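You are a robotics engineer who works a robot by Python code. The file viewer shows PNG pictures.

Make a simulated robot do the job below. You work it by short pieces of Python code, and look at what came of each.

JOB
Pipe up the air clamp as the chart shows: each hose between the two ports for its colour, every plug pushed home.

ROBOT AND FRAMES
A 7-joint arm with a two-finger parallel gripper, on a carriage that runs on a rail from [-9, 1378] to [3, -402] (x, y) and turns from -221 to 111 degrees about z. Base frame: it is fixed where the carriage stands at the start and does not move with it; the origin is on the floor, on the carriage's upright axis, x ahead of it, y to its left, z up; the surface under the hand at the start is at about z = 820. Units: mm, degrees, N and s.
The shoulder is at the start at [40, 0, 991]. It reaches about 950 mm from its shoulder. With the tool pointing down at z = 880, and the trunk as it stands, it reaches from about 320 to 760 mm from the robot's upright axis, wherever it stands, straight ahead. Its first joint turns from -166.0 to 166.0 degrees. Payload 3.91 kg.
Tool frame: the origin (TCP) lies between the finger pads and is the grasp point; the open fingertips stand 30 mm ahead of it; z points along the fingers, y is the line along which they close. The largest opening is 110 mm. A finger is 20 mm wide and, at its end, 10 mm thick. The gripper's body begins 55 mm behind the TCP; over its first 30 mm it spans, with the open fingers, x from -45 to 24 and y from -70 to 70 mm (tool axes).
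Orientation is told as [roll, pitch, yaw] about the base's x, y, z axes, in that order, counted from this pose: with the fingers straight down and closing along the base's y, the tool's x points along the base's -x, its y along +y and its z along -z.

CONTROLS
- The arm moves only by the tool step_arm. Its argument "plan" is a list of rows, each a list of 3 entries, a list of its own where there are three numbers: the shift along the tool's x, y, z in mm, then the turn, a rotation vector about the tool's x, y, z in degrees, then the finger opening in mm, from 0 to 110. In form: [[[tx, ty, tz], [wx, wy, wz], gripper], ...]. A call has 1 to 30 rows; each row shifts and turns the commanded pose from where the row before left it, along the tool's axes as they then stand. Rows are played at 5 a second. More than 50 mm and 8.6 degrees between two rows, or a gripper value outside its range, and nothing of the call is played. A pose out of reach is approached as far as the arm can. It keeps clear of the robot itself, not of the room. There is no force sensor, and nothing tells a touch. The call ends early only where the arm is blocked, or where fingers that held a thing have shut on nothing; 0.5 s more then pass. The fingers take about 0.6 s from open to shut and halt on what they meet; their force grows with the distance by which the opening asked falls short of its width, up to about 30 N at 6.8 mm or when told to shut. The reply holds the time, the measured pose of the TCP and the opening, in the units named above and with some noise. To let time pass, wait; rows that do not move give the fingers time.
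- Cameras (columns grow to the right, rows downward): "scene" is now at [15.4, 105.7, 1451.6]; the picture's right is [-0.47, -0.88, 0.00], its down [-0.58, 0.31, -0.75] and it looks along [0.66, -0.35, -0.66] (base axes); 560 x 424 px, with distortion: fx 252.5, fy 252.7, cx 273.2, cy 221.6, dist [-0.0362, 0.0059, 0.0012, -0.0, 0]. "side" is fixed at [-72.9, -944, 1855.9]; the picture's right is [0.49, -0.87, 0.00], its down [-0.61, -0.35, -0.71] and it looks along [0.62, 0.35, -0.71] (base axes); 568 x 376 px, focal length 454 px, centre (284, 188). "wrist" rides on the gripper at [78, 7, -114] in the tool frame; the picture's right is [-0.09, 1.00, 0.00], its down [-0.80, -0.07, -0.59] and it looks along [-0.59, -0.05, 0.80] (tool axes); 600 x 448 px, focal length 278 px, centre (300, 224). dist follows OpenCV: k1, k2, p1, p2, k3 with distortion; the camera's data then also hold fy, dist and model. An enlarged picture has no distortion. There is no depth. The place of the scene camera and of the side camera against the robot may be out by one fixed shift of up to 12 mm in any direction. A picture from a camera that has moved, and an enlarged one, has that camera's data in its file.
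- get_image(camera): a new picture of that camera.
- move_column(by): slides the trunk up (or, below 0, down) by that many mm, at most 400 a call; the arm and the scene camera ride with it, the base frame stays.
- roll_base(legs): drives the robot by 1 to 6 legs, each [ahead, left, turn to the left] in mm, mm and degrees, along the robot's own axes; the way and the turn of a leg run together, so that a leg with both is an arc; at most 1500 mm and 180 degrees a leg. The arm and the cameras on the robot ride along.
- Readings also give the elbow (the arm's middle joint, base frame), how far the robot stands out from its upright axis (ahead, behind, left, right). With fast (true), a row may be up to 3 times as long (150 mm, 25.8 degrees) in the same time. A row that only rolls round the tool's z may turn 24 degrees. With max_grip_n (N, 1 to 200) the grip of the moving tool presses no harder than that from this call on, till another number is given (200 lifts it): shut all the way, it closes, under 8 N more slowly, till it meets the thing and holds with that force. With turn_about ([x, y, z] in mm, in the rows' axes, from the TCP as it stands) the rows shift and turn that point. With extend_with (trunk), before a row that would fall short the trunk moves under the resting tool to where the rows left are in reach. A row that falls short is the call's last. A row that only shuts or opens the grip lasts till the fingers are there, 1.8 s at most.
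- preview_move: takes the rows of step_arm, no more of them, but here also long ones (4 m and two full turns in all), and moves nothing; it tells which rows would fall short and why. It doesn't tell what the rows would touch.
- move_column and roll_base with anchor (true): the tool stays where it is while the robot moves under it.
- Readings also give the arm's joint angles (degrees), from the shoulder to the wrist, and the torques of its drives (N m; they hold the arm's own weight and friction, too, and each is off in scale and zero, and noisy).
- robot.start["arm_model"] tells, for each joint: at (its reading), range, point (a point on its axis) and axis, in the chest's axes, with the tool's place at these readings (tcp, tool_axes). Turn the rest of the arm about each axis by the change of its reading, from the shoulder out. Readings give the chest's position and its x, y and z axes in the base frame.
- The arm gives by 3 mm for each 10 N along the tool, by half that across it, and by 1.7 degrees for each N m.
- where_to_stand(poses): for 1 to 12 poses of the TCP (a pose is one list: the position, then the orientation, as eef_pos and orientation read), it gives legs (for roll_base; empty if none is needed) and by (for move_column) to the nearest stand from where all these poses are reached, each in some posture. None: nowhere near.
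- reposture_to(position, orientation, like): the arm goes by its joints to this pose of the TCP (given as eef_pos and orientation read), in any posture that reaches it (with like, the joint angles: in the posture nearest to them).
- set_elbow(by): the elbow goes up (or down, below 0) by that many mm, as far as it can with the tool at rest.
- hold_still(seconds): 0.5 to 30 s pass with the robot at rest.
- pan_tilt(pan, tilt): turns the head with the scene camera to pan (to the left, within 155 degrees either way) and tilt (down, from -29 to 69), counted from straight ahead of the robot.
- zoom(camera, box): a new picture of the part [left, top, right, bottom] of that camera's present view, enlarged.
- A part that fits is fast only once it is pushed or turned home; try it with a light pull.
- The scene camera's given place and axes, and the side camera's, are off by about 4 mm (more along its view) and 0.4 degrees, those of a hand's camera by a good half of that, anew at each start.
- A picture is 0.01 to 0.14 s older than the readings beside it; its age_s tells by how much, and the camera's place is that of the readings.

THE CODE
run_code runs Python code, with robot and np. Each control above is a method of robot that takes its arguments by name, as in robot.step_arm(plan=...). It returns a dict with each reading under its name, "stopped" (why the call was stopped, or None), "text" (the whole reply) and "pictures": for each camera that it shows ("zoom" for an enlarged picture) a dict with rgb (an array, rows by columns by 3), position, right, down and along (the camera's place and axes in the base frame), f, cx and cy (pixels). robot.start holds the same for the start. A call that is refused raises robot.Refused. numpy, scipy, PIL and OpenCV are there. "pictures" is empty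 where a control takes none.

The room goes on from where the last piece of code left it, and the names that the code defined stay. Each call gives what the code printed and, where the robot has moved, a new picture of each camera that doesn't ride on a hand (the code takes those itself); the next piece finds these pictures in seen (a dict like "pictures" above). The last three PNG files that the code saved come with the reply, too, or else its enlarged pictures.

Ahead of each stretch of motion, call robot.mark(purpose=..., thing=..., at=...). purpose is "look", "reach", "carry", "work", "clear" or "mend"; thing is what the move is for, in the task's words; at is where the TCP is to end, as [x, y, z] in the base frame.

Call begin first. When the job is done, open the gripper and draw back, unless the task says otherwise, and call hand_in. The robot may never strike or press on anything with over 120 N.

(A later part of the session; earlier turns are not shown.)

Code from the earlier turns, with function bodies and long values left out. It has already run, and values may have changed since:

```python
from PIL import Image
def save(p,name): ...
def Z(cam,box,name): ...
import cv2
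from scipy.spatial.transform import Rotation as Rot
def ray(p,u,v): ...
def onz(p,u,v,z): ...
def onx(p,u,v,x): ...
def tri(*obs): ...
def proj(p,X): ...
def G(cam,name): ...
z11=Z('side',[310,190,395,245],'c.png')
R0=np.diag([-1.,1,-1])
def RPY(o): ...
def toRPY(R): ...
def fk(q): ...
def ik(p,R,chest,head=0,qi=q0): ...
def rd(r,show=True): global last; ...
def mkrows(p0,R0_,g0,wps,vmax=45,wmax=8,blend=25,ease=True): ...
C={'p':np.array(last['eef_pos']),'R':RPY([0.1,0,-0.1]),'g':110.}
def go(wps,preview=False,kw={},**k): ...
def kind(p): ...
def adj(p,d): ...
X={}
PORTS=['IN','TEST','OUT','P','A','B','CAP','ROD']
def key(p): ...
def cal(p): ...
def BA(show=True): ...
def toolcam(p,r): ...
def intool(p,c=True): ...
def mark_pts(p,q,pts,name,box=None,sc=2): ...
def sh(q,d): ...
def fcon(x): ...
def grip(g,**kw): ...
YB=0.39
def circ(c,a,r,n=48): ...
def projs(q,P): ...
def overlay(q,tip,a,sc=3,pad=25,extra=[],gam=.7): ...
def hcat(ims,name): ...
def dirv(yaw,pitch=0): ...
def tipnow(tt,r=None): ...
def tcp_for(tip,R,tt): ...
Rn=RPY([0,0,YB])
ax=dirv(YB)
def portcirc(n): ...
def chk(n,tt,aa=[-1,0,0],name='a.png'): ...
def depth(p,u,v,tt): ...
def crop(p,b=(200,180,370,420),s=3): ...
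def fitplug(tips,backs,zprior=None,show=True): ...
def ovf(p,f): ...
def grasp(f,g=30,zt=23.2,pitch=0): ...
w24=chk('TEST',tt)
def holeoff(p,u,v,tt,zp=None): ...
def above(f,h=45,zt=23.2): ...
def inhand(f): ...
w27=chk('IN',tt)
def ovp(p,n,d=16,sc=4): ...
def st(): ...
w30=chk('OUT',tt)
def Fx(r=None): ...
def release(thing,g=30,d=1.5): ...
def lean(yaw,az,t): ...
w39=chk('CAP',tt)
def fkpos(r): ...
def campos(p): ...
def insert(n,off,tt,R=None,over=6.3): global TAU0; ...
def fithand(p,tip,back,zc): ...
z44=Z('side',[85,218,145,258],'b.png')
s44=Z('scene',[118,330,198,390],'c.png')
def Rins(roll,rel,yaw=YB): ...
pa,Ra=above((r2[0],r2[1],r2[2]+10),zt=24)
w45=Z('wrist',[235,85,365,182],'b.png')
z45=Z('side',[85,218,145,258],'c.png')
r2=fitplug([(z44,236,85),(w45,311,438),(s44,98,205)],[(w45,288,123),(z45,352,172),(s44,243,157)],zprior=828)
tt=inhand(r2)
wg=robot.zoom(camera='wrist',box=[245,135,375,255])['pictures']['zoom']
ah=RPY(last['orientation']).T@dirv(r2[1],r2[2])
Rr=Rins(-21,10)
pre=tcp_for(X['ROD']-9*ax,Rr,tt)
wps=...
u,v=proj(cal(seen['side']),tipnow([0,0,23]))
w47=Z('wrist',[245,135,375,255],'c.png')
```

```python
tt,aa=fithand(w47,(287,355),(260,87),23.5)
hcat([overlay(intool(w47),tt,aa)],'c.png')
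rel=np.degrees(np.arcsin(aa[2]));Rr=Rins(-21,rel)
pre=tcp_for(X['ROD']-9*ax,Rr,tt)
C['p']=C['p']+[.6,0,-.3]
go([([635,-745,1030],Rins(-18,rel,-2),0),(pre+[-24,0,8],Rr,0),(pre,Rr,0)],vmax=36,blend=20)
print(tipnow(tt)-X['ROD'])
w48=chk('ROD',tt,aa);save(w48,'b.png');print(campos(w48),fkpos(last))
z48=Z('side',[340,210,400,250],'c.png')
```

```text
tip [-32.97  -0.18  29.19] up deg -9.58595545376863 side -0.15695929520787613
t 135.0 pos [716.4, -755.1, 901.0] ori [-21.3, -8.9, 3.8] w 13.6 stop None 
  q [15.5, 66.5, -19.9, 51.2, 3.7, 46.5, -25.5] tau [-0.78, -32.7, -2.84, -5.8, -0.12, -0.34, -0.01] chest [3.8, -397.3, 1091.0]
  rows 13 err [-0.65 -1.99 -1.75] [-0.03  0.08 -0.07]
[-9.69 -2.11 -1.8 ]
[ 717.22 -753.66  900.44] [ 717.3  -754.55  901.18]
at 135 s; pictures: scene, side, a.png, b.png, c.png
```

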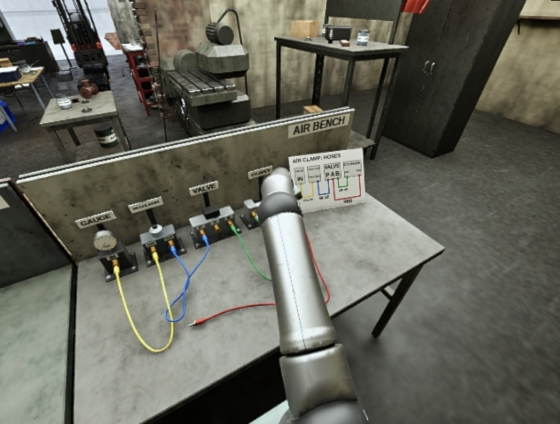

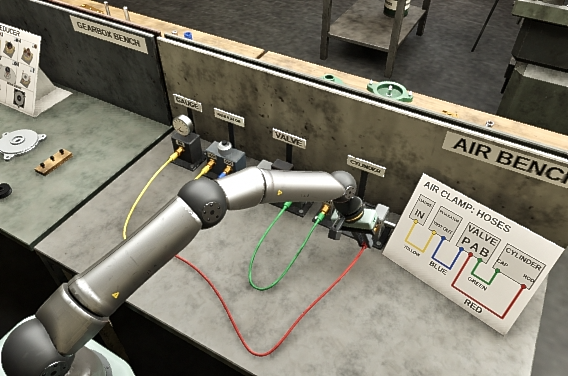

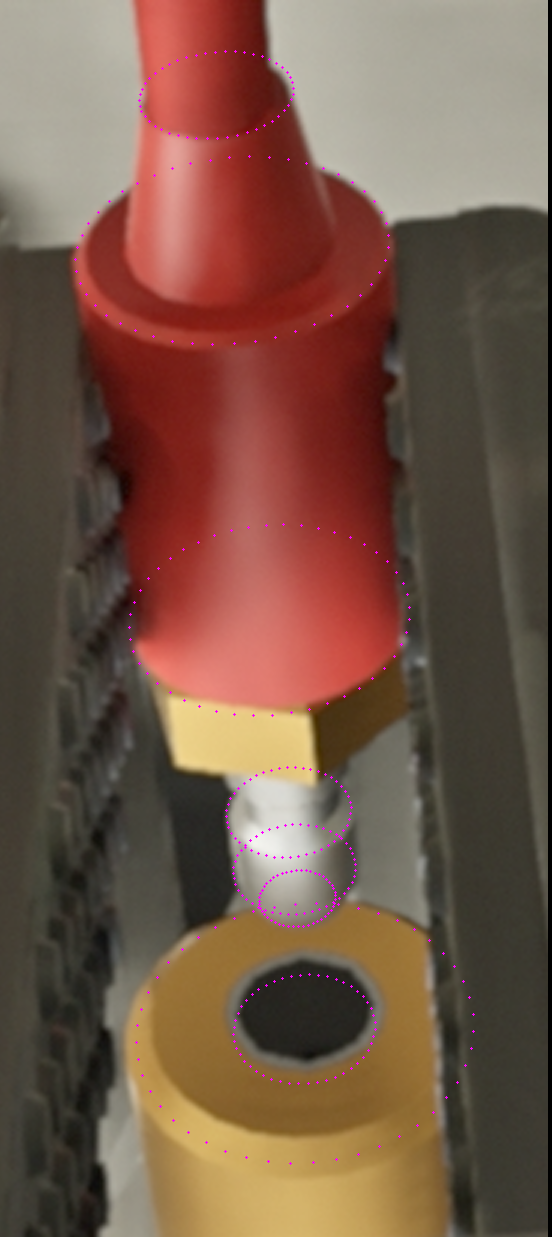

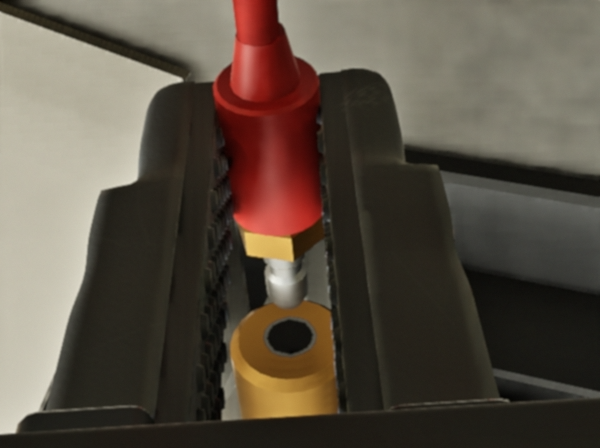

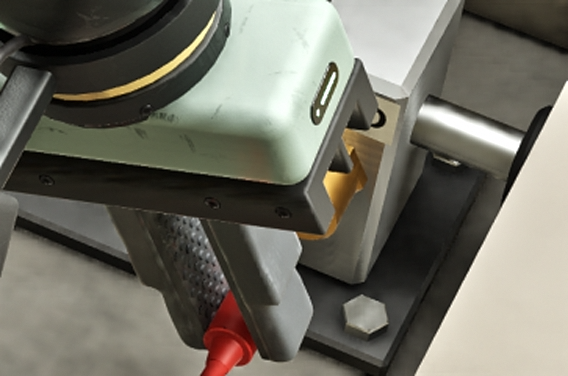

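```python
off=holeoff(w48,291,336.5,tt)
print(tri((cal(w48),291.5,337),(cal(z11),412.5,291.5)),tri((cal(w39),301,355.5),(cal(z11),87.5,160.5)))
def ring(p,u,v):
    g=p['rgb'].astype(float);sat=(g[...,0]-g[...,2])/(g.sum(2)+30)
    from scipy.ndimage import map_coordinates as mc
    pts=[]
    for t in np.linspace(0,2*np.pi,72,endpoint=False):
        r=np.arange(8,34,.25);s=mc(g[...,0]-g[...,2],[v+r*np.sin(t),u+r*np.cos(t)],order=1)
        d=np.convolve(np.gradient(s),np.hanning(9),'same');i=np.argmax(d[4:-4])+4;pts.append((u+r[i]*np.cos(t),v+r[i]*np.sin(t)))
    return cv2.fitEllipse(np.array(pts,np.float32))
for nm,p,uv,zt_ in[('TEST',w24,(289.5,360),23.7),('IN',w27,(281,358),23.3),('OUT',w30,(285,368),24.5),('CAP',w39,(300.5,355),24.3),('ROD',w48,(291,336.5),None)]:
    e=ring(p,*uv);q=intool(p)
    H=onz(q,*uv,zt_) if zt_ else RPY(last['orientation']).T@off+tt
    print(nm,np.round(e[0],1),np.round(e[1],2),'dia',max(e[1])*((H-q['position'])@q['along'])/q['f'])
```

```text
hole [ 761.39 -762.52  881.2 ] offset [7.59 0.89 1.9 ]
(array([ 763.09, -760.76,  881.02]), array([0.86, 0.86])) (array([ 760.35, -611.64,  884.05]), array([0.58, 0.58]))
TEST [288.6 359.6] [35.59 54.24] dia 9.440622341336281
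IN [280.7 357.9] [35.2  54.21] dia 9.394071721351866
OUT [284.7 367.9] [35.54 54.12] dia 9.533046519697104
CAP [300.1 355.5] [33.74 55.29] dia 9.629306001011706
ROD [289.6 336.4] [39.92 53.05] dia 9.388044454572864
at 135 s; pictures: none, as the robot has not moved
```

```python
off=holeoff(w48,290,336.4,tt,zp=881.0)
robot.mark(purpose='work',thing='push red plug home in cylinder port ROD',at=tcp_for(X['ROD']+16*ax,Rr,tt).tolist())
go([(C['p']+off+25*ax,Rr,0)],vmax=5,preview=True)
insert('ROD',off,tt)
z49=Z('side',[120,220,270,320],'b.png')
s49=Z('scene',[160,290,240,350],'c.png')
```

```text
hole [ 761.69 -762.8   881.  ] offset [7.88 0.61 1.7 ]
8 every row is in reach
t 136.4 pos [731.2, -752.7, 902.0] ori [-21.3, -8.8, 3.7] w 13.6 stop None 
  q [15.9, 69.4, -19.9, 44.6, 3.6, 50.2, -24.6] tau [-1.85, -33.71, -1.34, -6.48, 0.21, -1.0, -0.05] chest [3.5, -397.4, 1090.9]
  rows 6 err [-0.73 -0.25 -2.45] [-0.04  0.18 -0.17]
F -3.3634304343708825
t 138.2 pos [742.0, -752.9, 903.0] ori [-21.3, -8.2, 3.5] w 13.6 stop None 
  q [16.7, 73.0, -19.9, 36.7, 3.5, 55.0, -23.9] tau [-3.54, -36.04, -0.52, -8.92, 0.53, -2.48, -0.09] chest [0.7, -397.0, 1088.8]
  rows 6 err [-5.23 -0.56 -1.45] [-0.08  0.78 -0.37]
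push [15.59 -0.12 -0.25] -10.147116656378069
t 138.6 pos [742.2, -753.0, 903.0] ori [-21.0, -8.1, 3.6] w 13.6 stop None 
  q [17.0, 73.8, -19.9, 35.2, 3.5, 56.0, -24.0] tau [-4.01, -36.05, 0.09, -9.69, 0.7, -4.29, -0.03] chest [1.8, -396.8, 1090.5]
  rows 1 err [-7.53 -0.67 -1.45] [ 0.21  0.9  -0.23]
push [15.77 -0.02 -0.37] -18.0895628423492
t 139.3 pos [741.7, -753.8, 901.8] ori [-21.6, -8.9, 3.7] w 13.6 stop None 
  q [16.4, 71.7, -19.8, 39.6, 3.6, 52.5, -24.0] tau [-1.84, -33.29, -1.57, -5.62, 0.02, 0.79, -0.05] chest [2.4, -397.6, 1089.5]
  rows 3 err [ 0.55 -1.41 -2.65] [-0.33  0.06 -0.22]
pull [15.59 -1.02 -0.94] 4.653566430746594
at 139 s; pictures: scene, side, a.png, b.png, c.png
```

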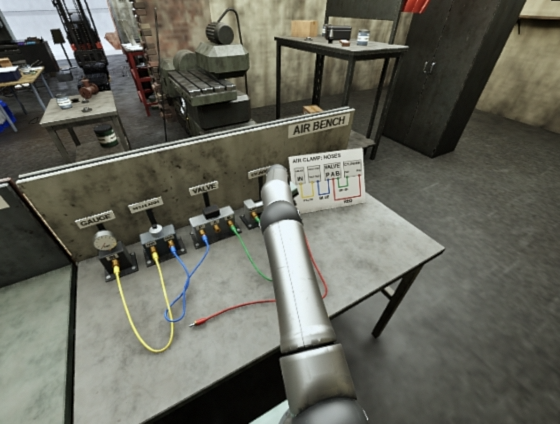

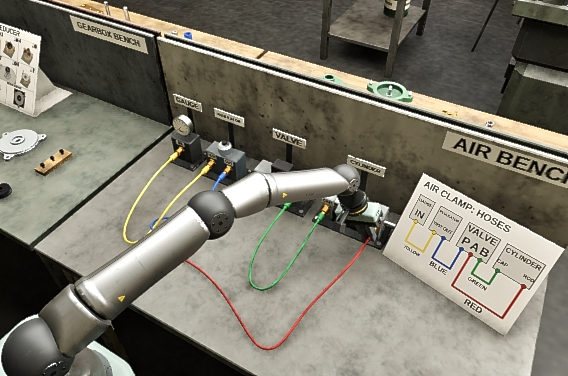

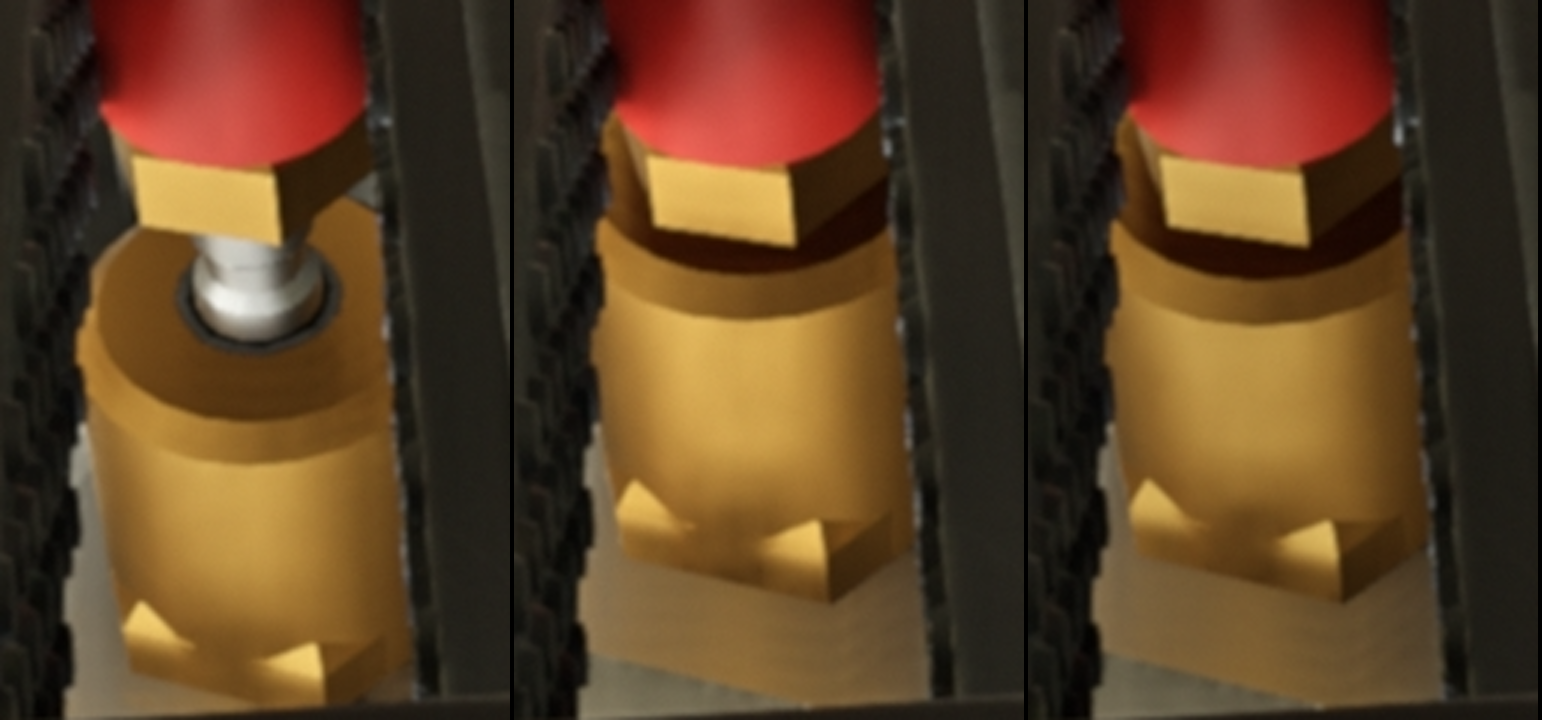

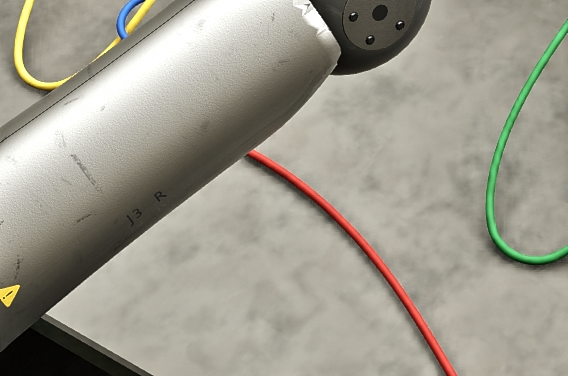

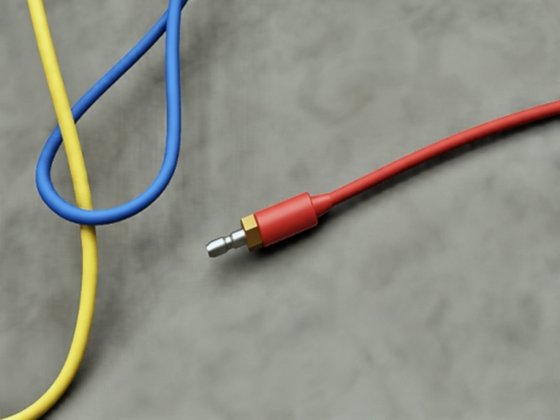

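```python
q=cal(s49);A=onz(q,207,250,834);B=onz(q,332,199,828);yw=np.degrees(np.arctan2(*(A-B)[1::-1]));print(A,B,np.linalg.norm(A-B),yw)
r1=(B+20*dirv(yw,6),yw,6.)
release('red plug in port ROD',g=29,d=1.3)
C['p']=C['p']+[-.3,-.5,-.8]
pa,Ra=above(r1)
robot.mark(purpose='reach',thing='second red hose plug',at=(pa-[0,0,45]).tolist())
go([(C['p']-48*C['R'][:,2],C['R'],29),(pa+[20,-28,42],RPY([0,-6,yw-5]),30),(pa,Ra,30)],blend=18)
wa=G('wrist','a.png')
w50=Z('wrist',[235,105,365,202],'b.png')
u,v=proj(cal(seen['side']),r1[0])
z50=Z('side',[int(u-30),int(v-20),int(u+30),int(v+20)],'c.png')
```

```text
[ 459.75 -242.1   834.  ] [ 459.69 -296.69  828.  ] 54.91458688516316 89.9341130993992
t 140.0 pos [741.8, -752.8, 903.4] ori [-21.3, -8.6, 3.8] w 29.4 stop None 
  q [16.5, 72.1, -19.8, 38.6, 3.6, 53.6, -24.1] tau [-0.3, -32.14, -1.81, -6.48, -0.09, -0.22, -0.05] chest [1.9, -397.1, 1089.6]
  rows 1 err [-0.65 -0.42 -1.05] [-0.05  0.38 -0.07]
t 143.5 pos [456.5, -277.1, 896.2] ori [0.0, -5.5, 90.0] w 29.4 stop None 
  q [-2.5, 30.9, 13.4, 121.8, -3.0, 26.8, -73.7] tau [-0.51, -18.68, 1.61, -3.73, 0.19, 0.13, -0.05] chest [2.6, -396.4, 1091.5]
  rows 15 err [-3.21  2.12 -1.96] [-0.5   0.    0.07]
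at 143 s; pictures: scene, side, a.png, b.png, c.png
```

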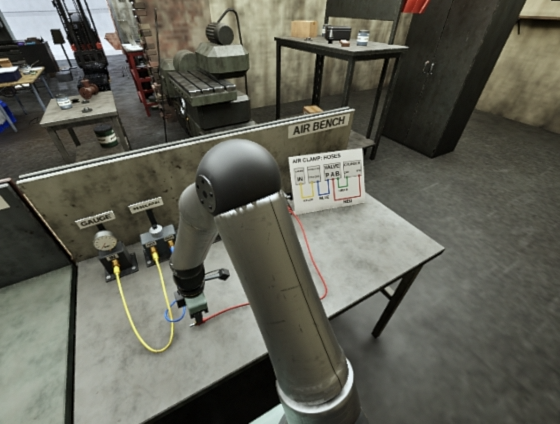

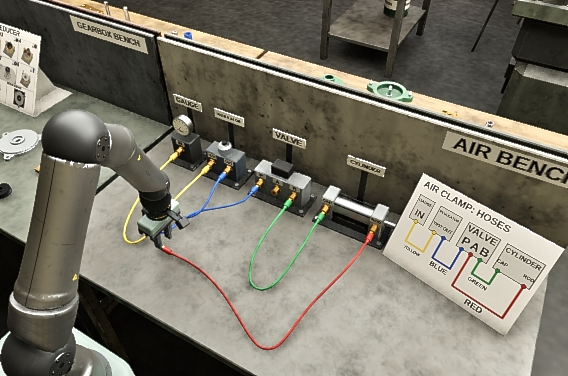

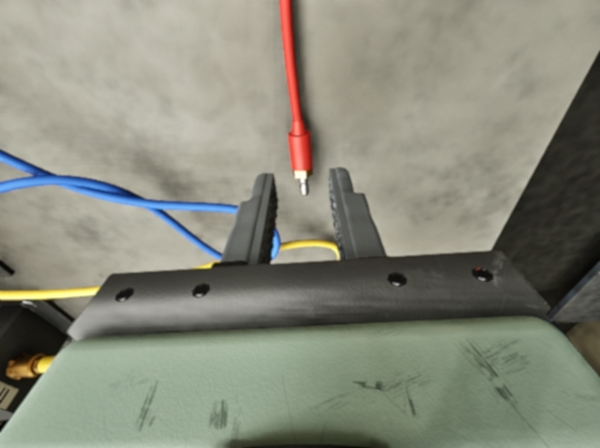

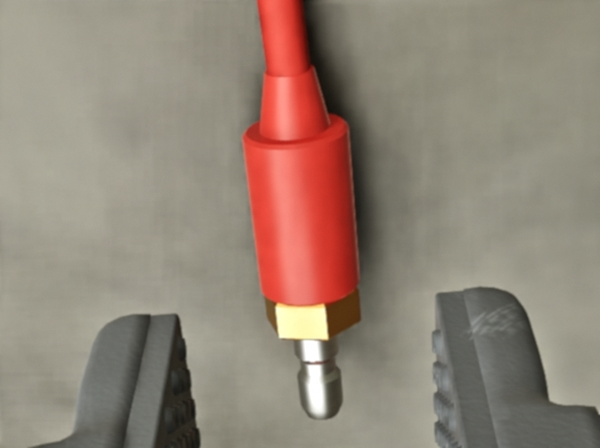

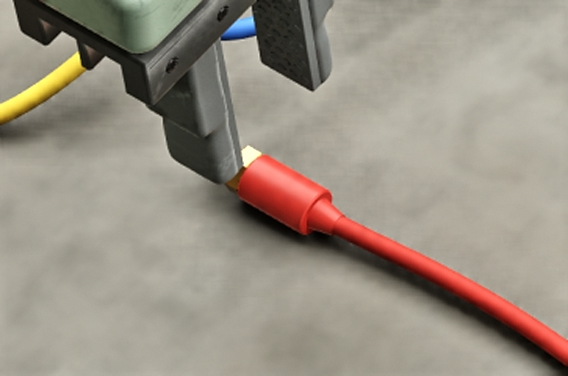

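```python
r1=fitplug([(w50,321,411),(s49,207,250)],[(w50,289,70),(z50,338,224),(s49,332,199)],zprior=828)
hcat([ovf(w50,r1),ovf(z50,r1)],'c.png')
C['p']=C['p']+[-2,1.4,-1.2]
grasp(r1,g=C['g'],pitch=r1[2])
tt=inhand(r1);zc_=tt[2]
X['A']=np.array([761.3,-446.5,881.1])
pre=tcp_for(X['A']-8*ax,Rn,tt)
robot.mark(purpose='carry',thing='red hose plug to valve port A',at=pre.tolist())
go([(C['p']+[8,-16,52],RPY([0,-5,84]),0),([650,-438,922],RPY([0,0,10]),0),(pre+[-18,0,3],Rn,0),(pre,Rn,0)],vmax=36,wmax=7.5,blend=16)
print(tipnow(tt)-X['A'])
w51=chk('A',tt);save(w51,'b.png');print(campos(w51),fkpos(last))
```

```text
tip [ 458.14 -241.97  833.39] yaw,pitch [90.2   5.47] centre [ 458.26 -275.82  830.15] res [-0.2  0.2  0.8  0.3 -0.1  0.1  0.3  0.9 -0.9 -0.2 -0.9 -0.8 -0.5  0.2 -0.5  0.3  0.6]
t 144.7 pos [459.8, -280.9, 854.1] ori [-0.1, -5.7, 89.9] w 29.4 stop None 
  q [-3.1, 36.6, 12.0, 121.5, -4.4, 21.3, -73.3] tau [-0.32, -20.34, 0.85, -3.28, 0.07, -0.12, -0.09] chest [2.6, -396.3, 1091.5]
  rows 4 err [ 1.53 -2.87  0.86] [ 0.23 -0.1  -0.31]
t 145.2 pos [459.9, -280.9, 854.0] ori [0.0, -5.6, 90.4] w 13.6 stop None 
  q [-3.0, 36.7, 12.2, 121.4, -4.6, 21.4, -73.7] tau [-0.83, -19.96, 1.13, -3.23, 0.11, 0.02, -0.04] chest [2.6, -396.3, 1091.5]
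in hand [-36.74   1.49  24.31] [-1. -0.  0.]
t 148.7 pos [718.2, -446.5, 907.7] ori [-0.2, -0.1, 0.4] w 13.6 stop None 
  q [-2.2, 59.4, -12.3, 60.4, 11.8, 61.2, -10.6] tau [-0.65, -30.41, -1.25, -5.93, 0.08, 0.11, 0.05] chest [2.6, -396.3, 1091.5]
  rows 15 err [1.64 0.4  2.29] [-0.2  -0.1   0.01]
[-6.32  0.27  2.35]
[ 719.71 -445.88  908.54] [ 718.49 -445.62  907.86]
at 149 s; pictures: scene, side, c.png, a.png, b.png
```

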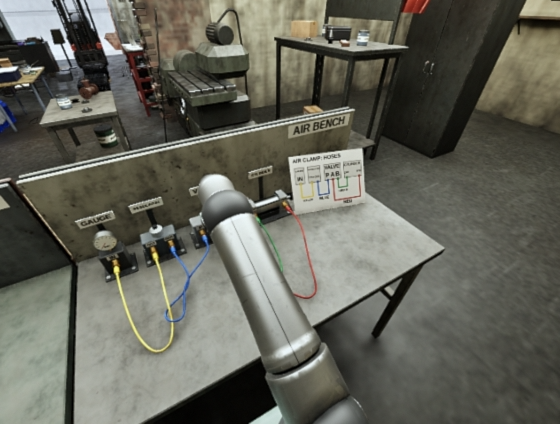

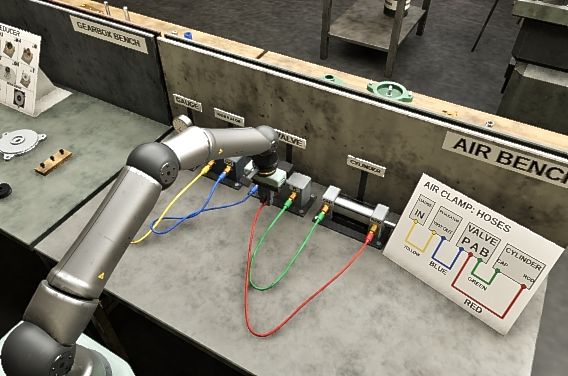

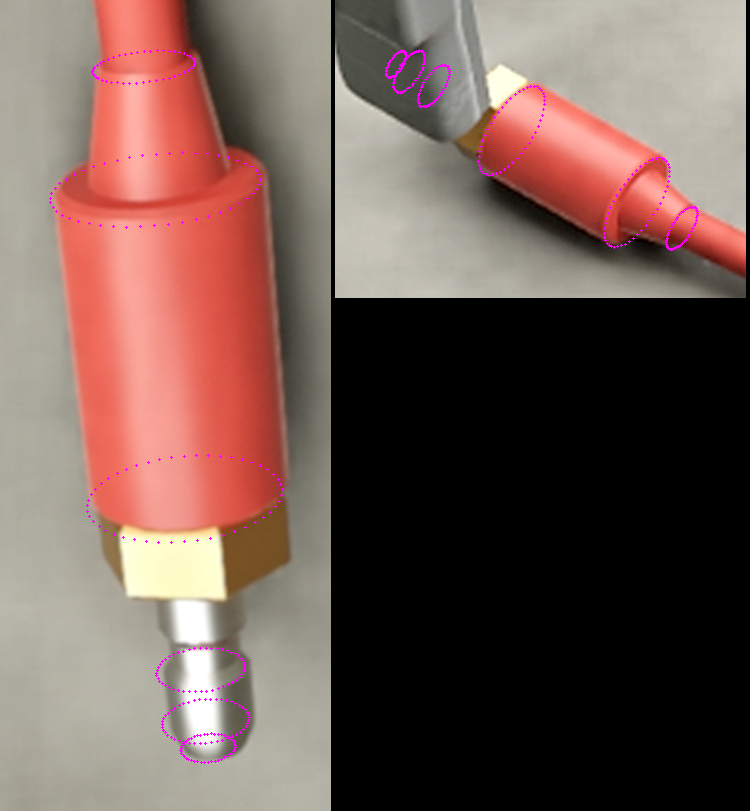

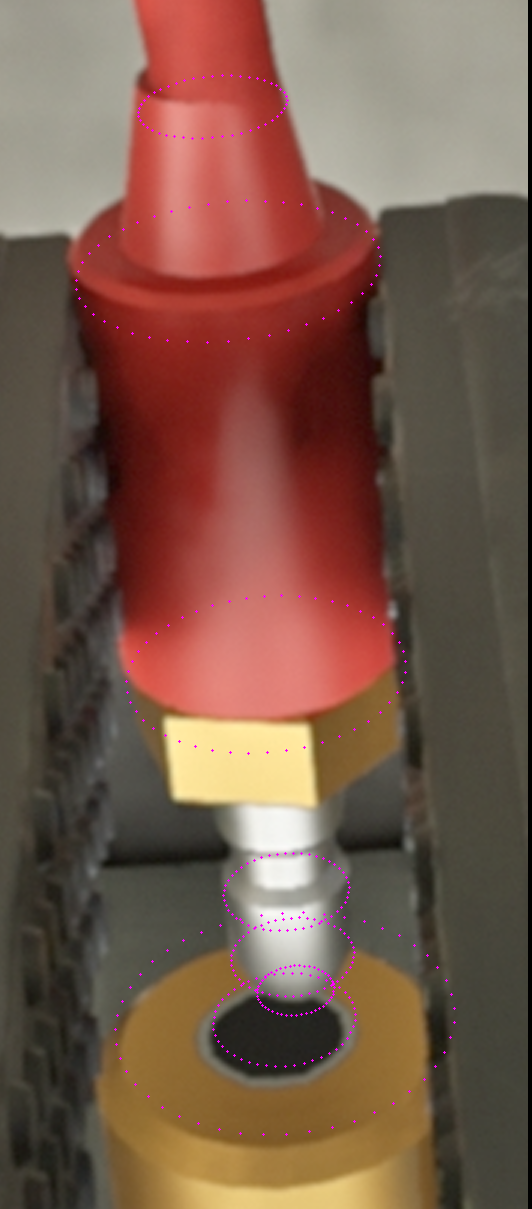

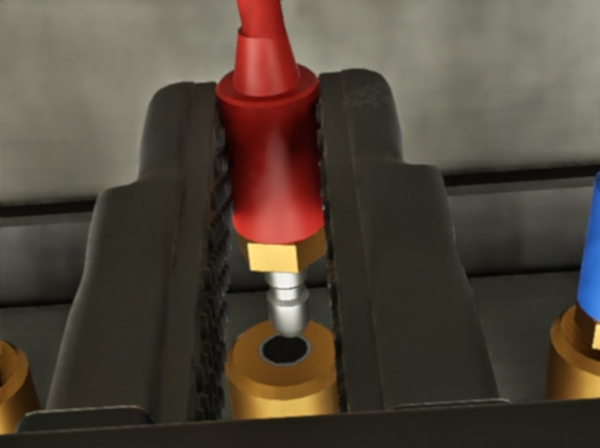

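```python
tt,aa=fithand(w51,(289,330),(261,28),23.7)
hcat([overlay(intool(w51),tt,aa)],'a.png')
e=ring(w51,284,350);print(e)
off=holeoff(w51,*e[0],tt)
q=intool(w51);H=RPY(last['orientation']).T@off+tt;print('dia',max(e[1])*((H-q['position'])@q['along'])/q['f'])
```

```text
tip [-34.95  -0.09  23.16] up deg 0.9129612940167345 side -0.06917024621718454
((284.5682067871094, 349.3356628417969), (33.968788146972656, 55.396480560302734), 81.71502685546875)
hole [ 760.38 -447.64  881.2 ] offset [ 7.18 -1.22 -3.4 ]
dia 9.770480838027808
at 149 s; pictures: a.png
```

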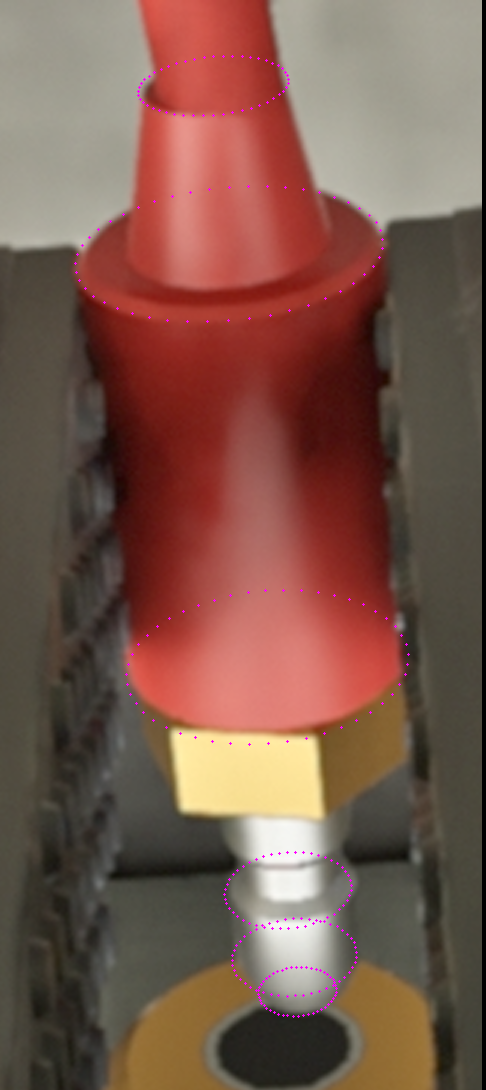

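```python
robot.mark(purpose='work',thing='push red plug home in valve port A',at=tcp_for(X['A']+16*ax,Rn,tt).tolist())
insert('A',off+[.3,.1,.2],tt,R=RPY([0,.7,YB]))
```

```text
t 150.0 pos [732.0, -447.6, 905.4] ori [0.0, 1.0, 0.7] w 13.6 stop None 
  q [-1.3, 63.1, -12.1, 53.2, 11.7, 65.8, -10.2] tau [0.76, -29.07, -1.67, -6.1, -0.08, -0.9, 0.05] chest [2.1, -396.1, 1091.6]
  rows 6 err [0.67 0.37 2.76] [-0.    0.3   0.31]
F -4.255304390950056
t 151.4 pos [742.2, -446.9, 906.7] ori [0.0, 1.8, 0.7] w 13.6 stop None 
  q [-0.8, 66.4, -12.1, 46.5, 11.6, 69.9, -9.4] tau [0.45, -30.82, -1.73, -8.42, 0.12, -3.6, 0.02] chest [0.9, -396.6, 1091.1]
  rows 6 err [-4.43  0.97  4.06] [-0.01  1.1   0.31]
push [15.11 -0.07  1.36] -16.07494506215017
t 152.1 pos [741.7, -447.1, 905.4] ori [0.0, 0.6, 0.7] w 13.6 stop None 
  q [-1.0, 64.8, -12.0, 49.5, 11.7, 67.2, -9.8] tau [0.83, -27.35, -2.16, -4.16, -0.23, 1.0, -0.01] chest [2.8, -396.1, 1091.9]
  rows 3 err [2.92 0.82 2.76] [ 0.   -0.1   0.31]
pull [15.11 -0.26  0.78] 4.056458085724703
at 152 s; pictures: scene, side, a.png
```

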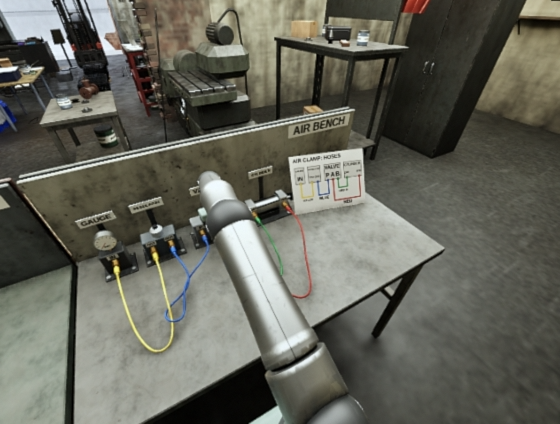

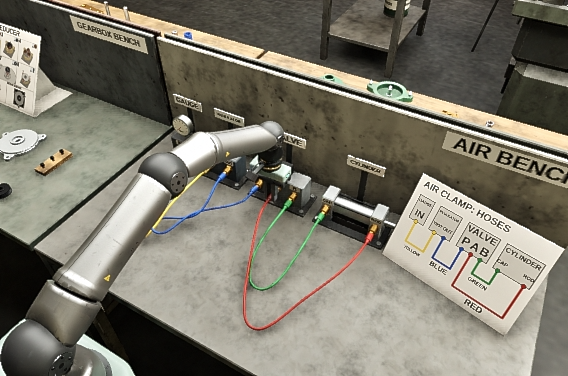

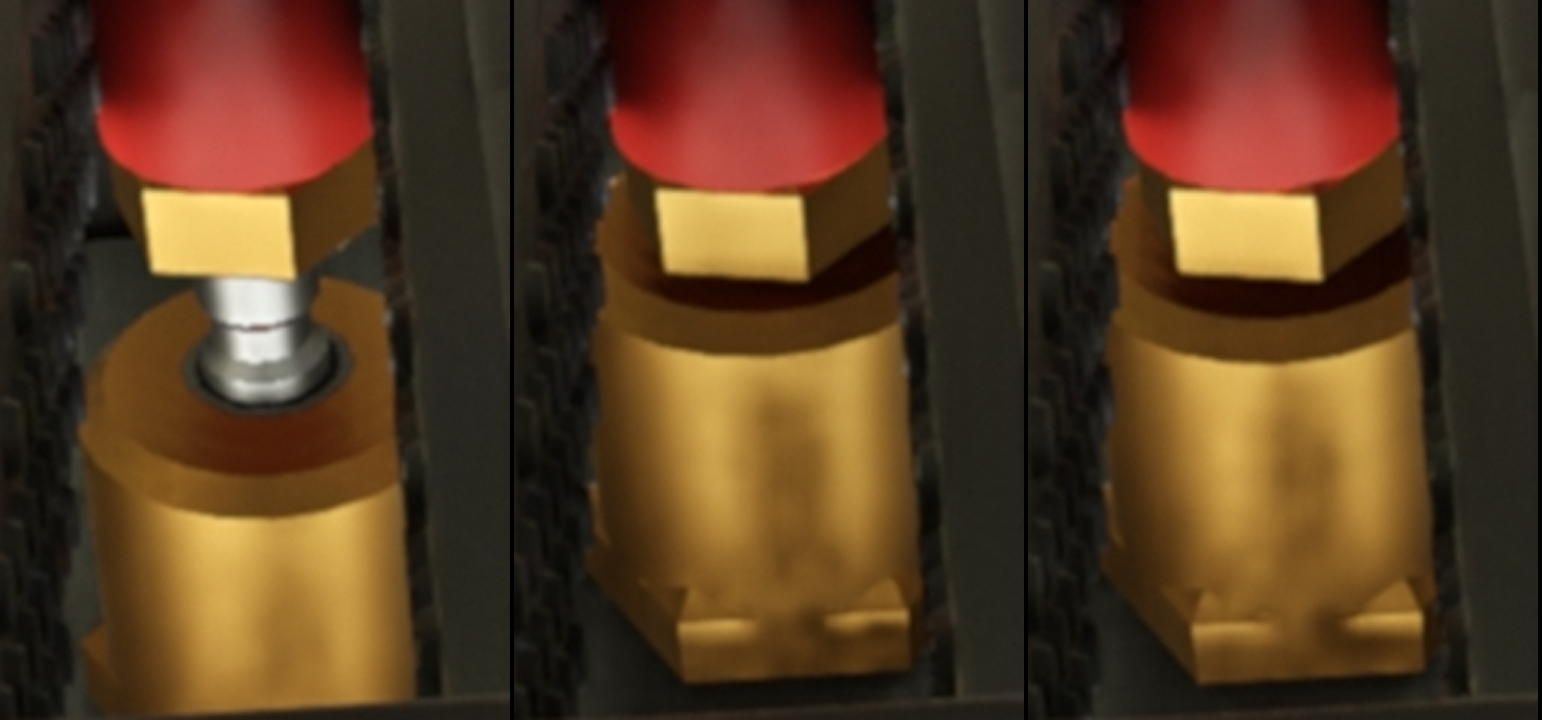

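```python
release('red plug in port A',g=29,d=1.6)
robot.mark(purpose='clear',thing='the piped air clamp',at=[520,-330,1130])
go([(C['p']+[-6,0,50],Rn,29),([520,-330,1130],Rn,100)],blend=20)
ims=[];ov=[]
for n in PORTS:
    u,v=proj(cal(robot.start['pictures']['side']),X[n])
    p=robot.zoom(camera='side',box=[int(u-30),int(v-20),int(u+30),int(v+20)])['pictures']['zoom']
    im=cv2.resize(p['rgb'],None,fx=2,fy=2,interpolation=cv2.INTER_CUBIC);q=cal(p)
    for P in [circ(X[n]+(16-s)*ax,ax,r,24) for s,r in [(22,7.4),(45.6,7.4)]]:
        for a,b in projs(q,P)*2-.5: cv2.circle(im,(int(round(a)),int(round(b))),1,(255,0,255),-1)
    c=(proj(q,X[n])*2).astype(int);ims.append(im[c[1]-220:c[1]+160,c[0]-170:c[0]+210])
Image.fromarray(np.vstack([np.hstack(ims[:4]),np.hstack(ims[4:])])).save('a.png')
zf=Z('side',[100,85,568,350],'b.png')
wf=G('wrist','c.png')
```

```text
t 152.7 pos [741.2, -448.6, 904.4] ori [0.0, 0.5, 0.7] w 28.5 stop None 
  q [-1.0, 64.9, -12.0, 49.8, 11.7, 66.9, -9.9] tau [-0.82, -30.68, -1.24, -6.08, 0.02, 0.18, 0.03] chest [2.7, -396.3, 1091.9]
  rows 1 err [ 0.82 -0.69  1.76] [ 0.   -0.2   0.31]
t 155.2 pos [522.3, -330.6, 1130.8] ori [-0.2, 0.2, 0.3] w 99.4 stop None 
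  q [-21.0, 16.1, -15.5, 98.0, 4.4, 66.6, 3.8] tau [-0.79, -17.09, -0.74, -6.2, -0.02, 0.17, 0.01] chest [2.6, -396.3, 1090.8]
  rows 10 err [ 2.3 -0.6  0.8] [-0.2   0.2  -0.09]
at 155 s; pictures: scene, side, a.png, b.png, c.png
```

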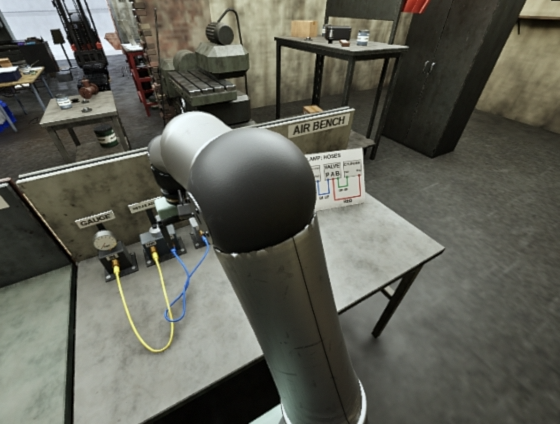

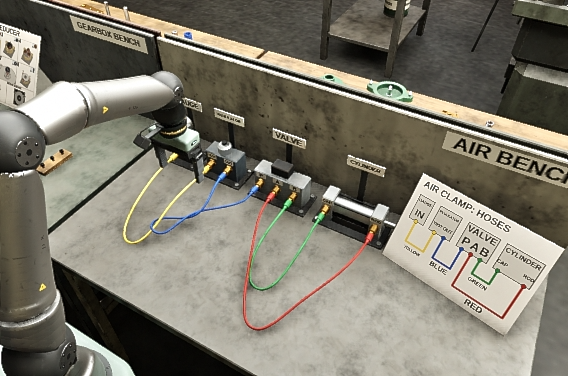

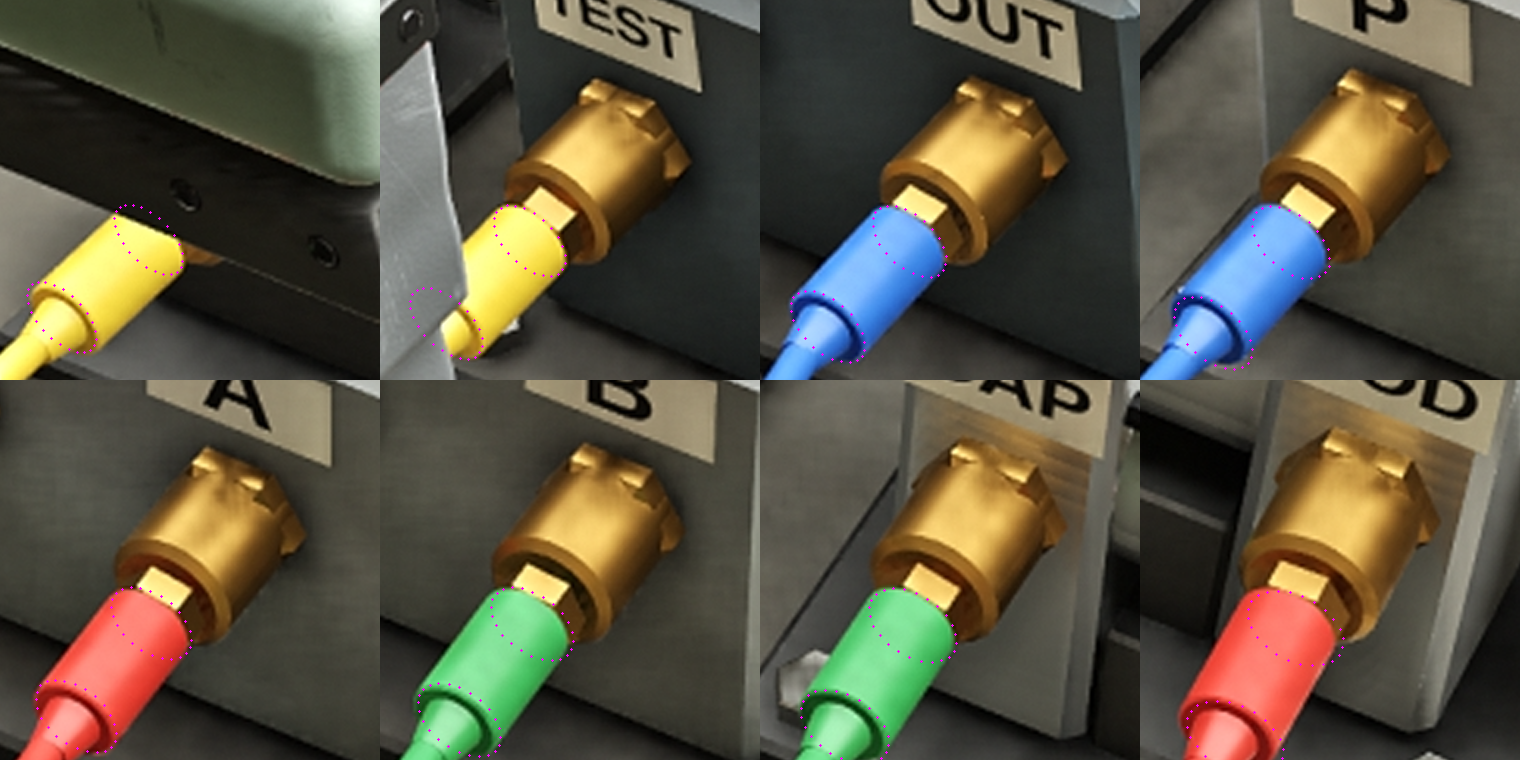

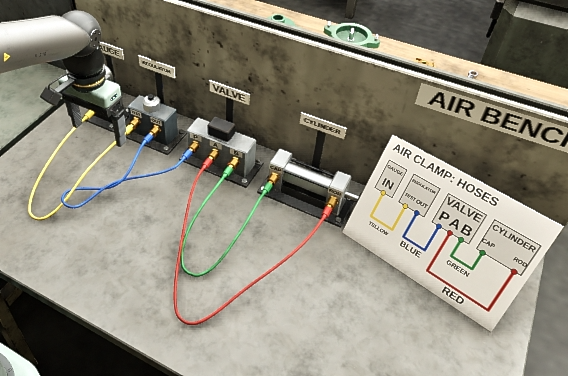

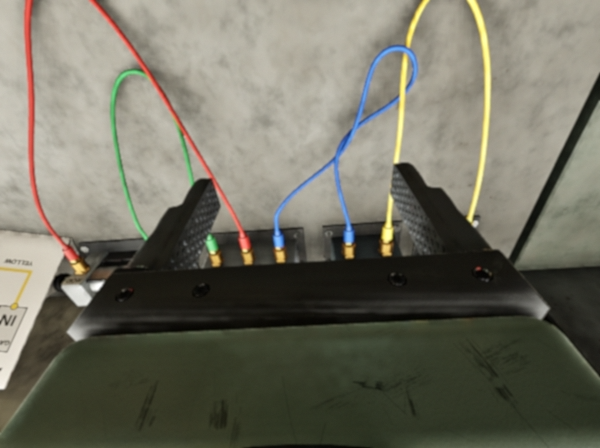

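```python
Z('scene',[92,235,182,295],'a.png')
```

```text
at 155 s; pictures: a.png
```

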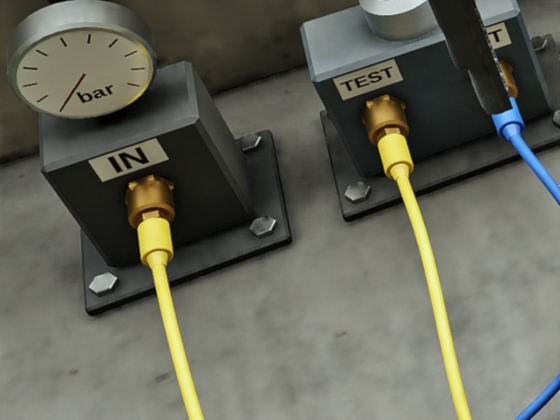

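Request:
hand_in()

```text
Handed in.
```

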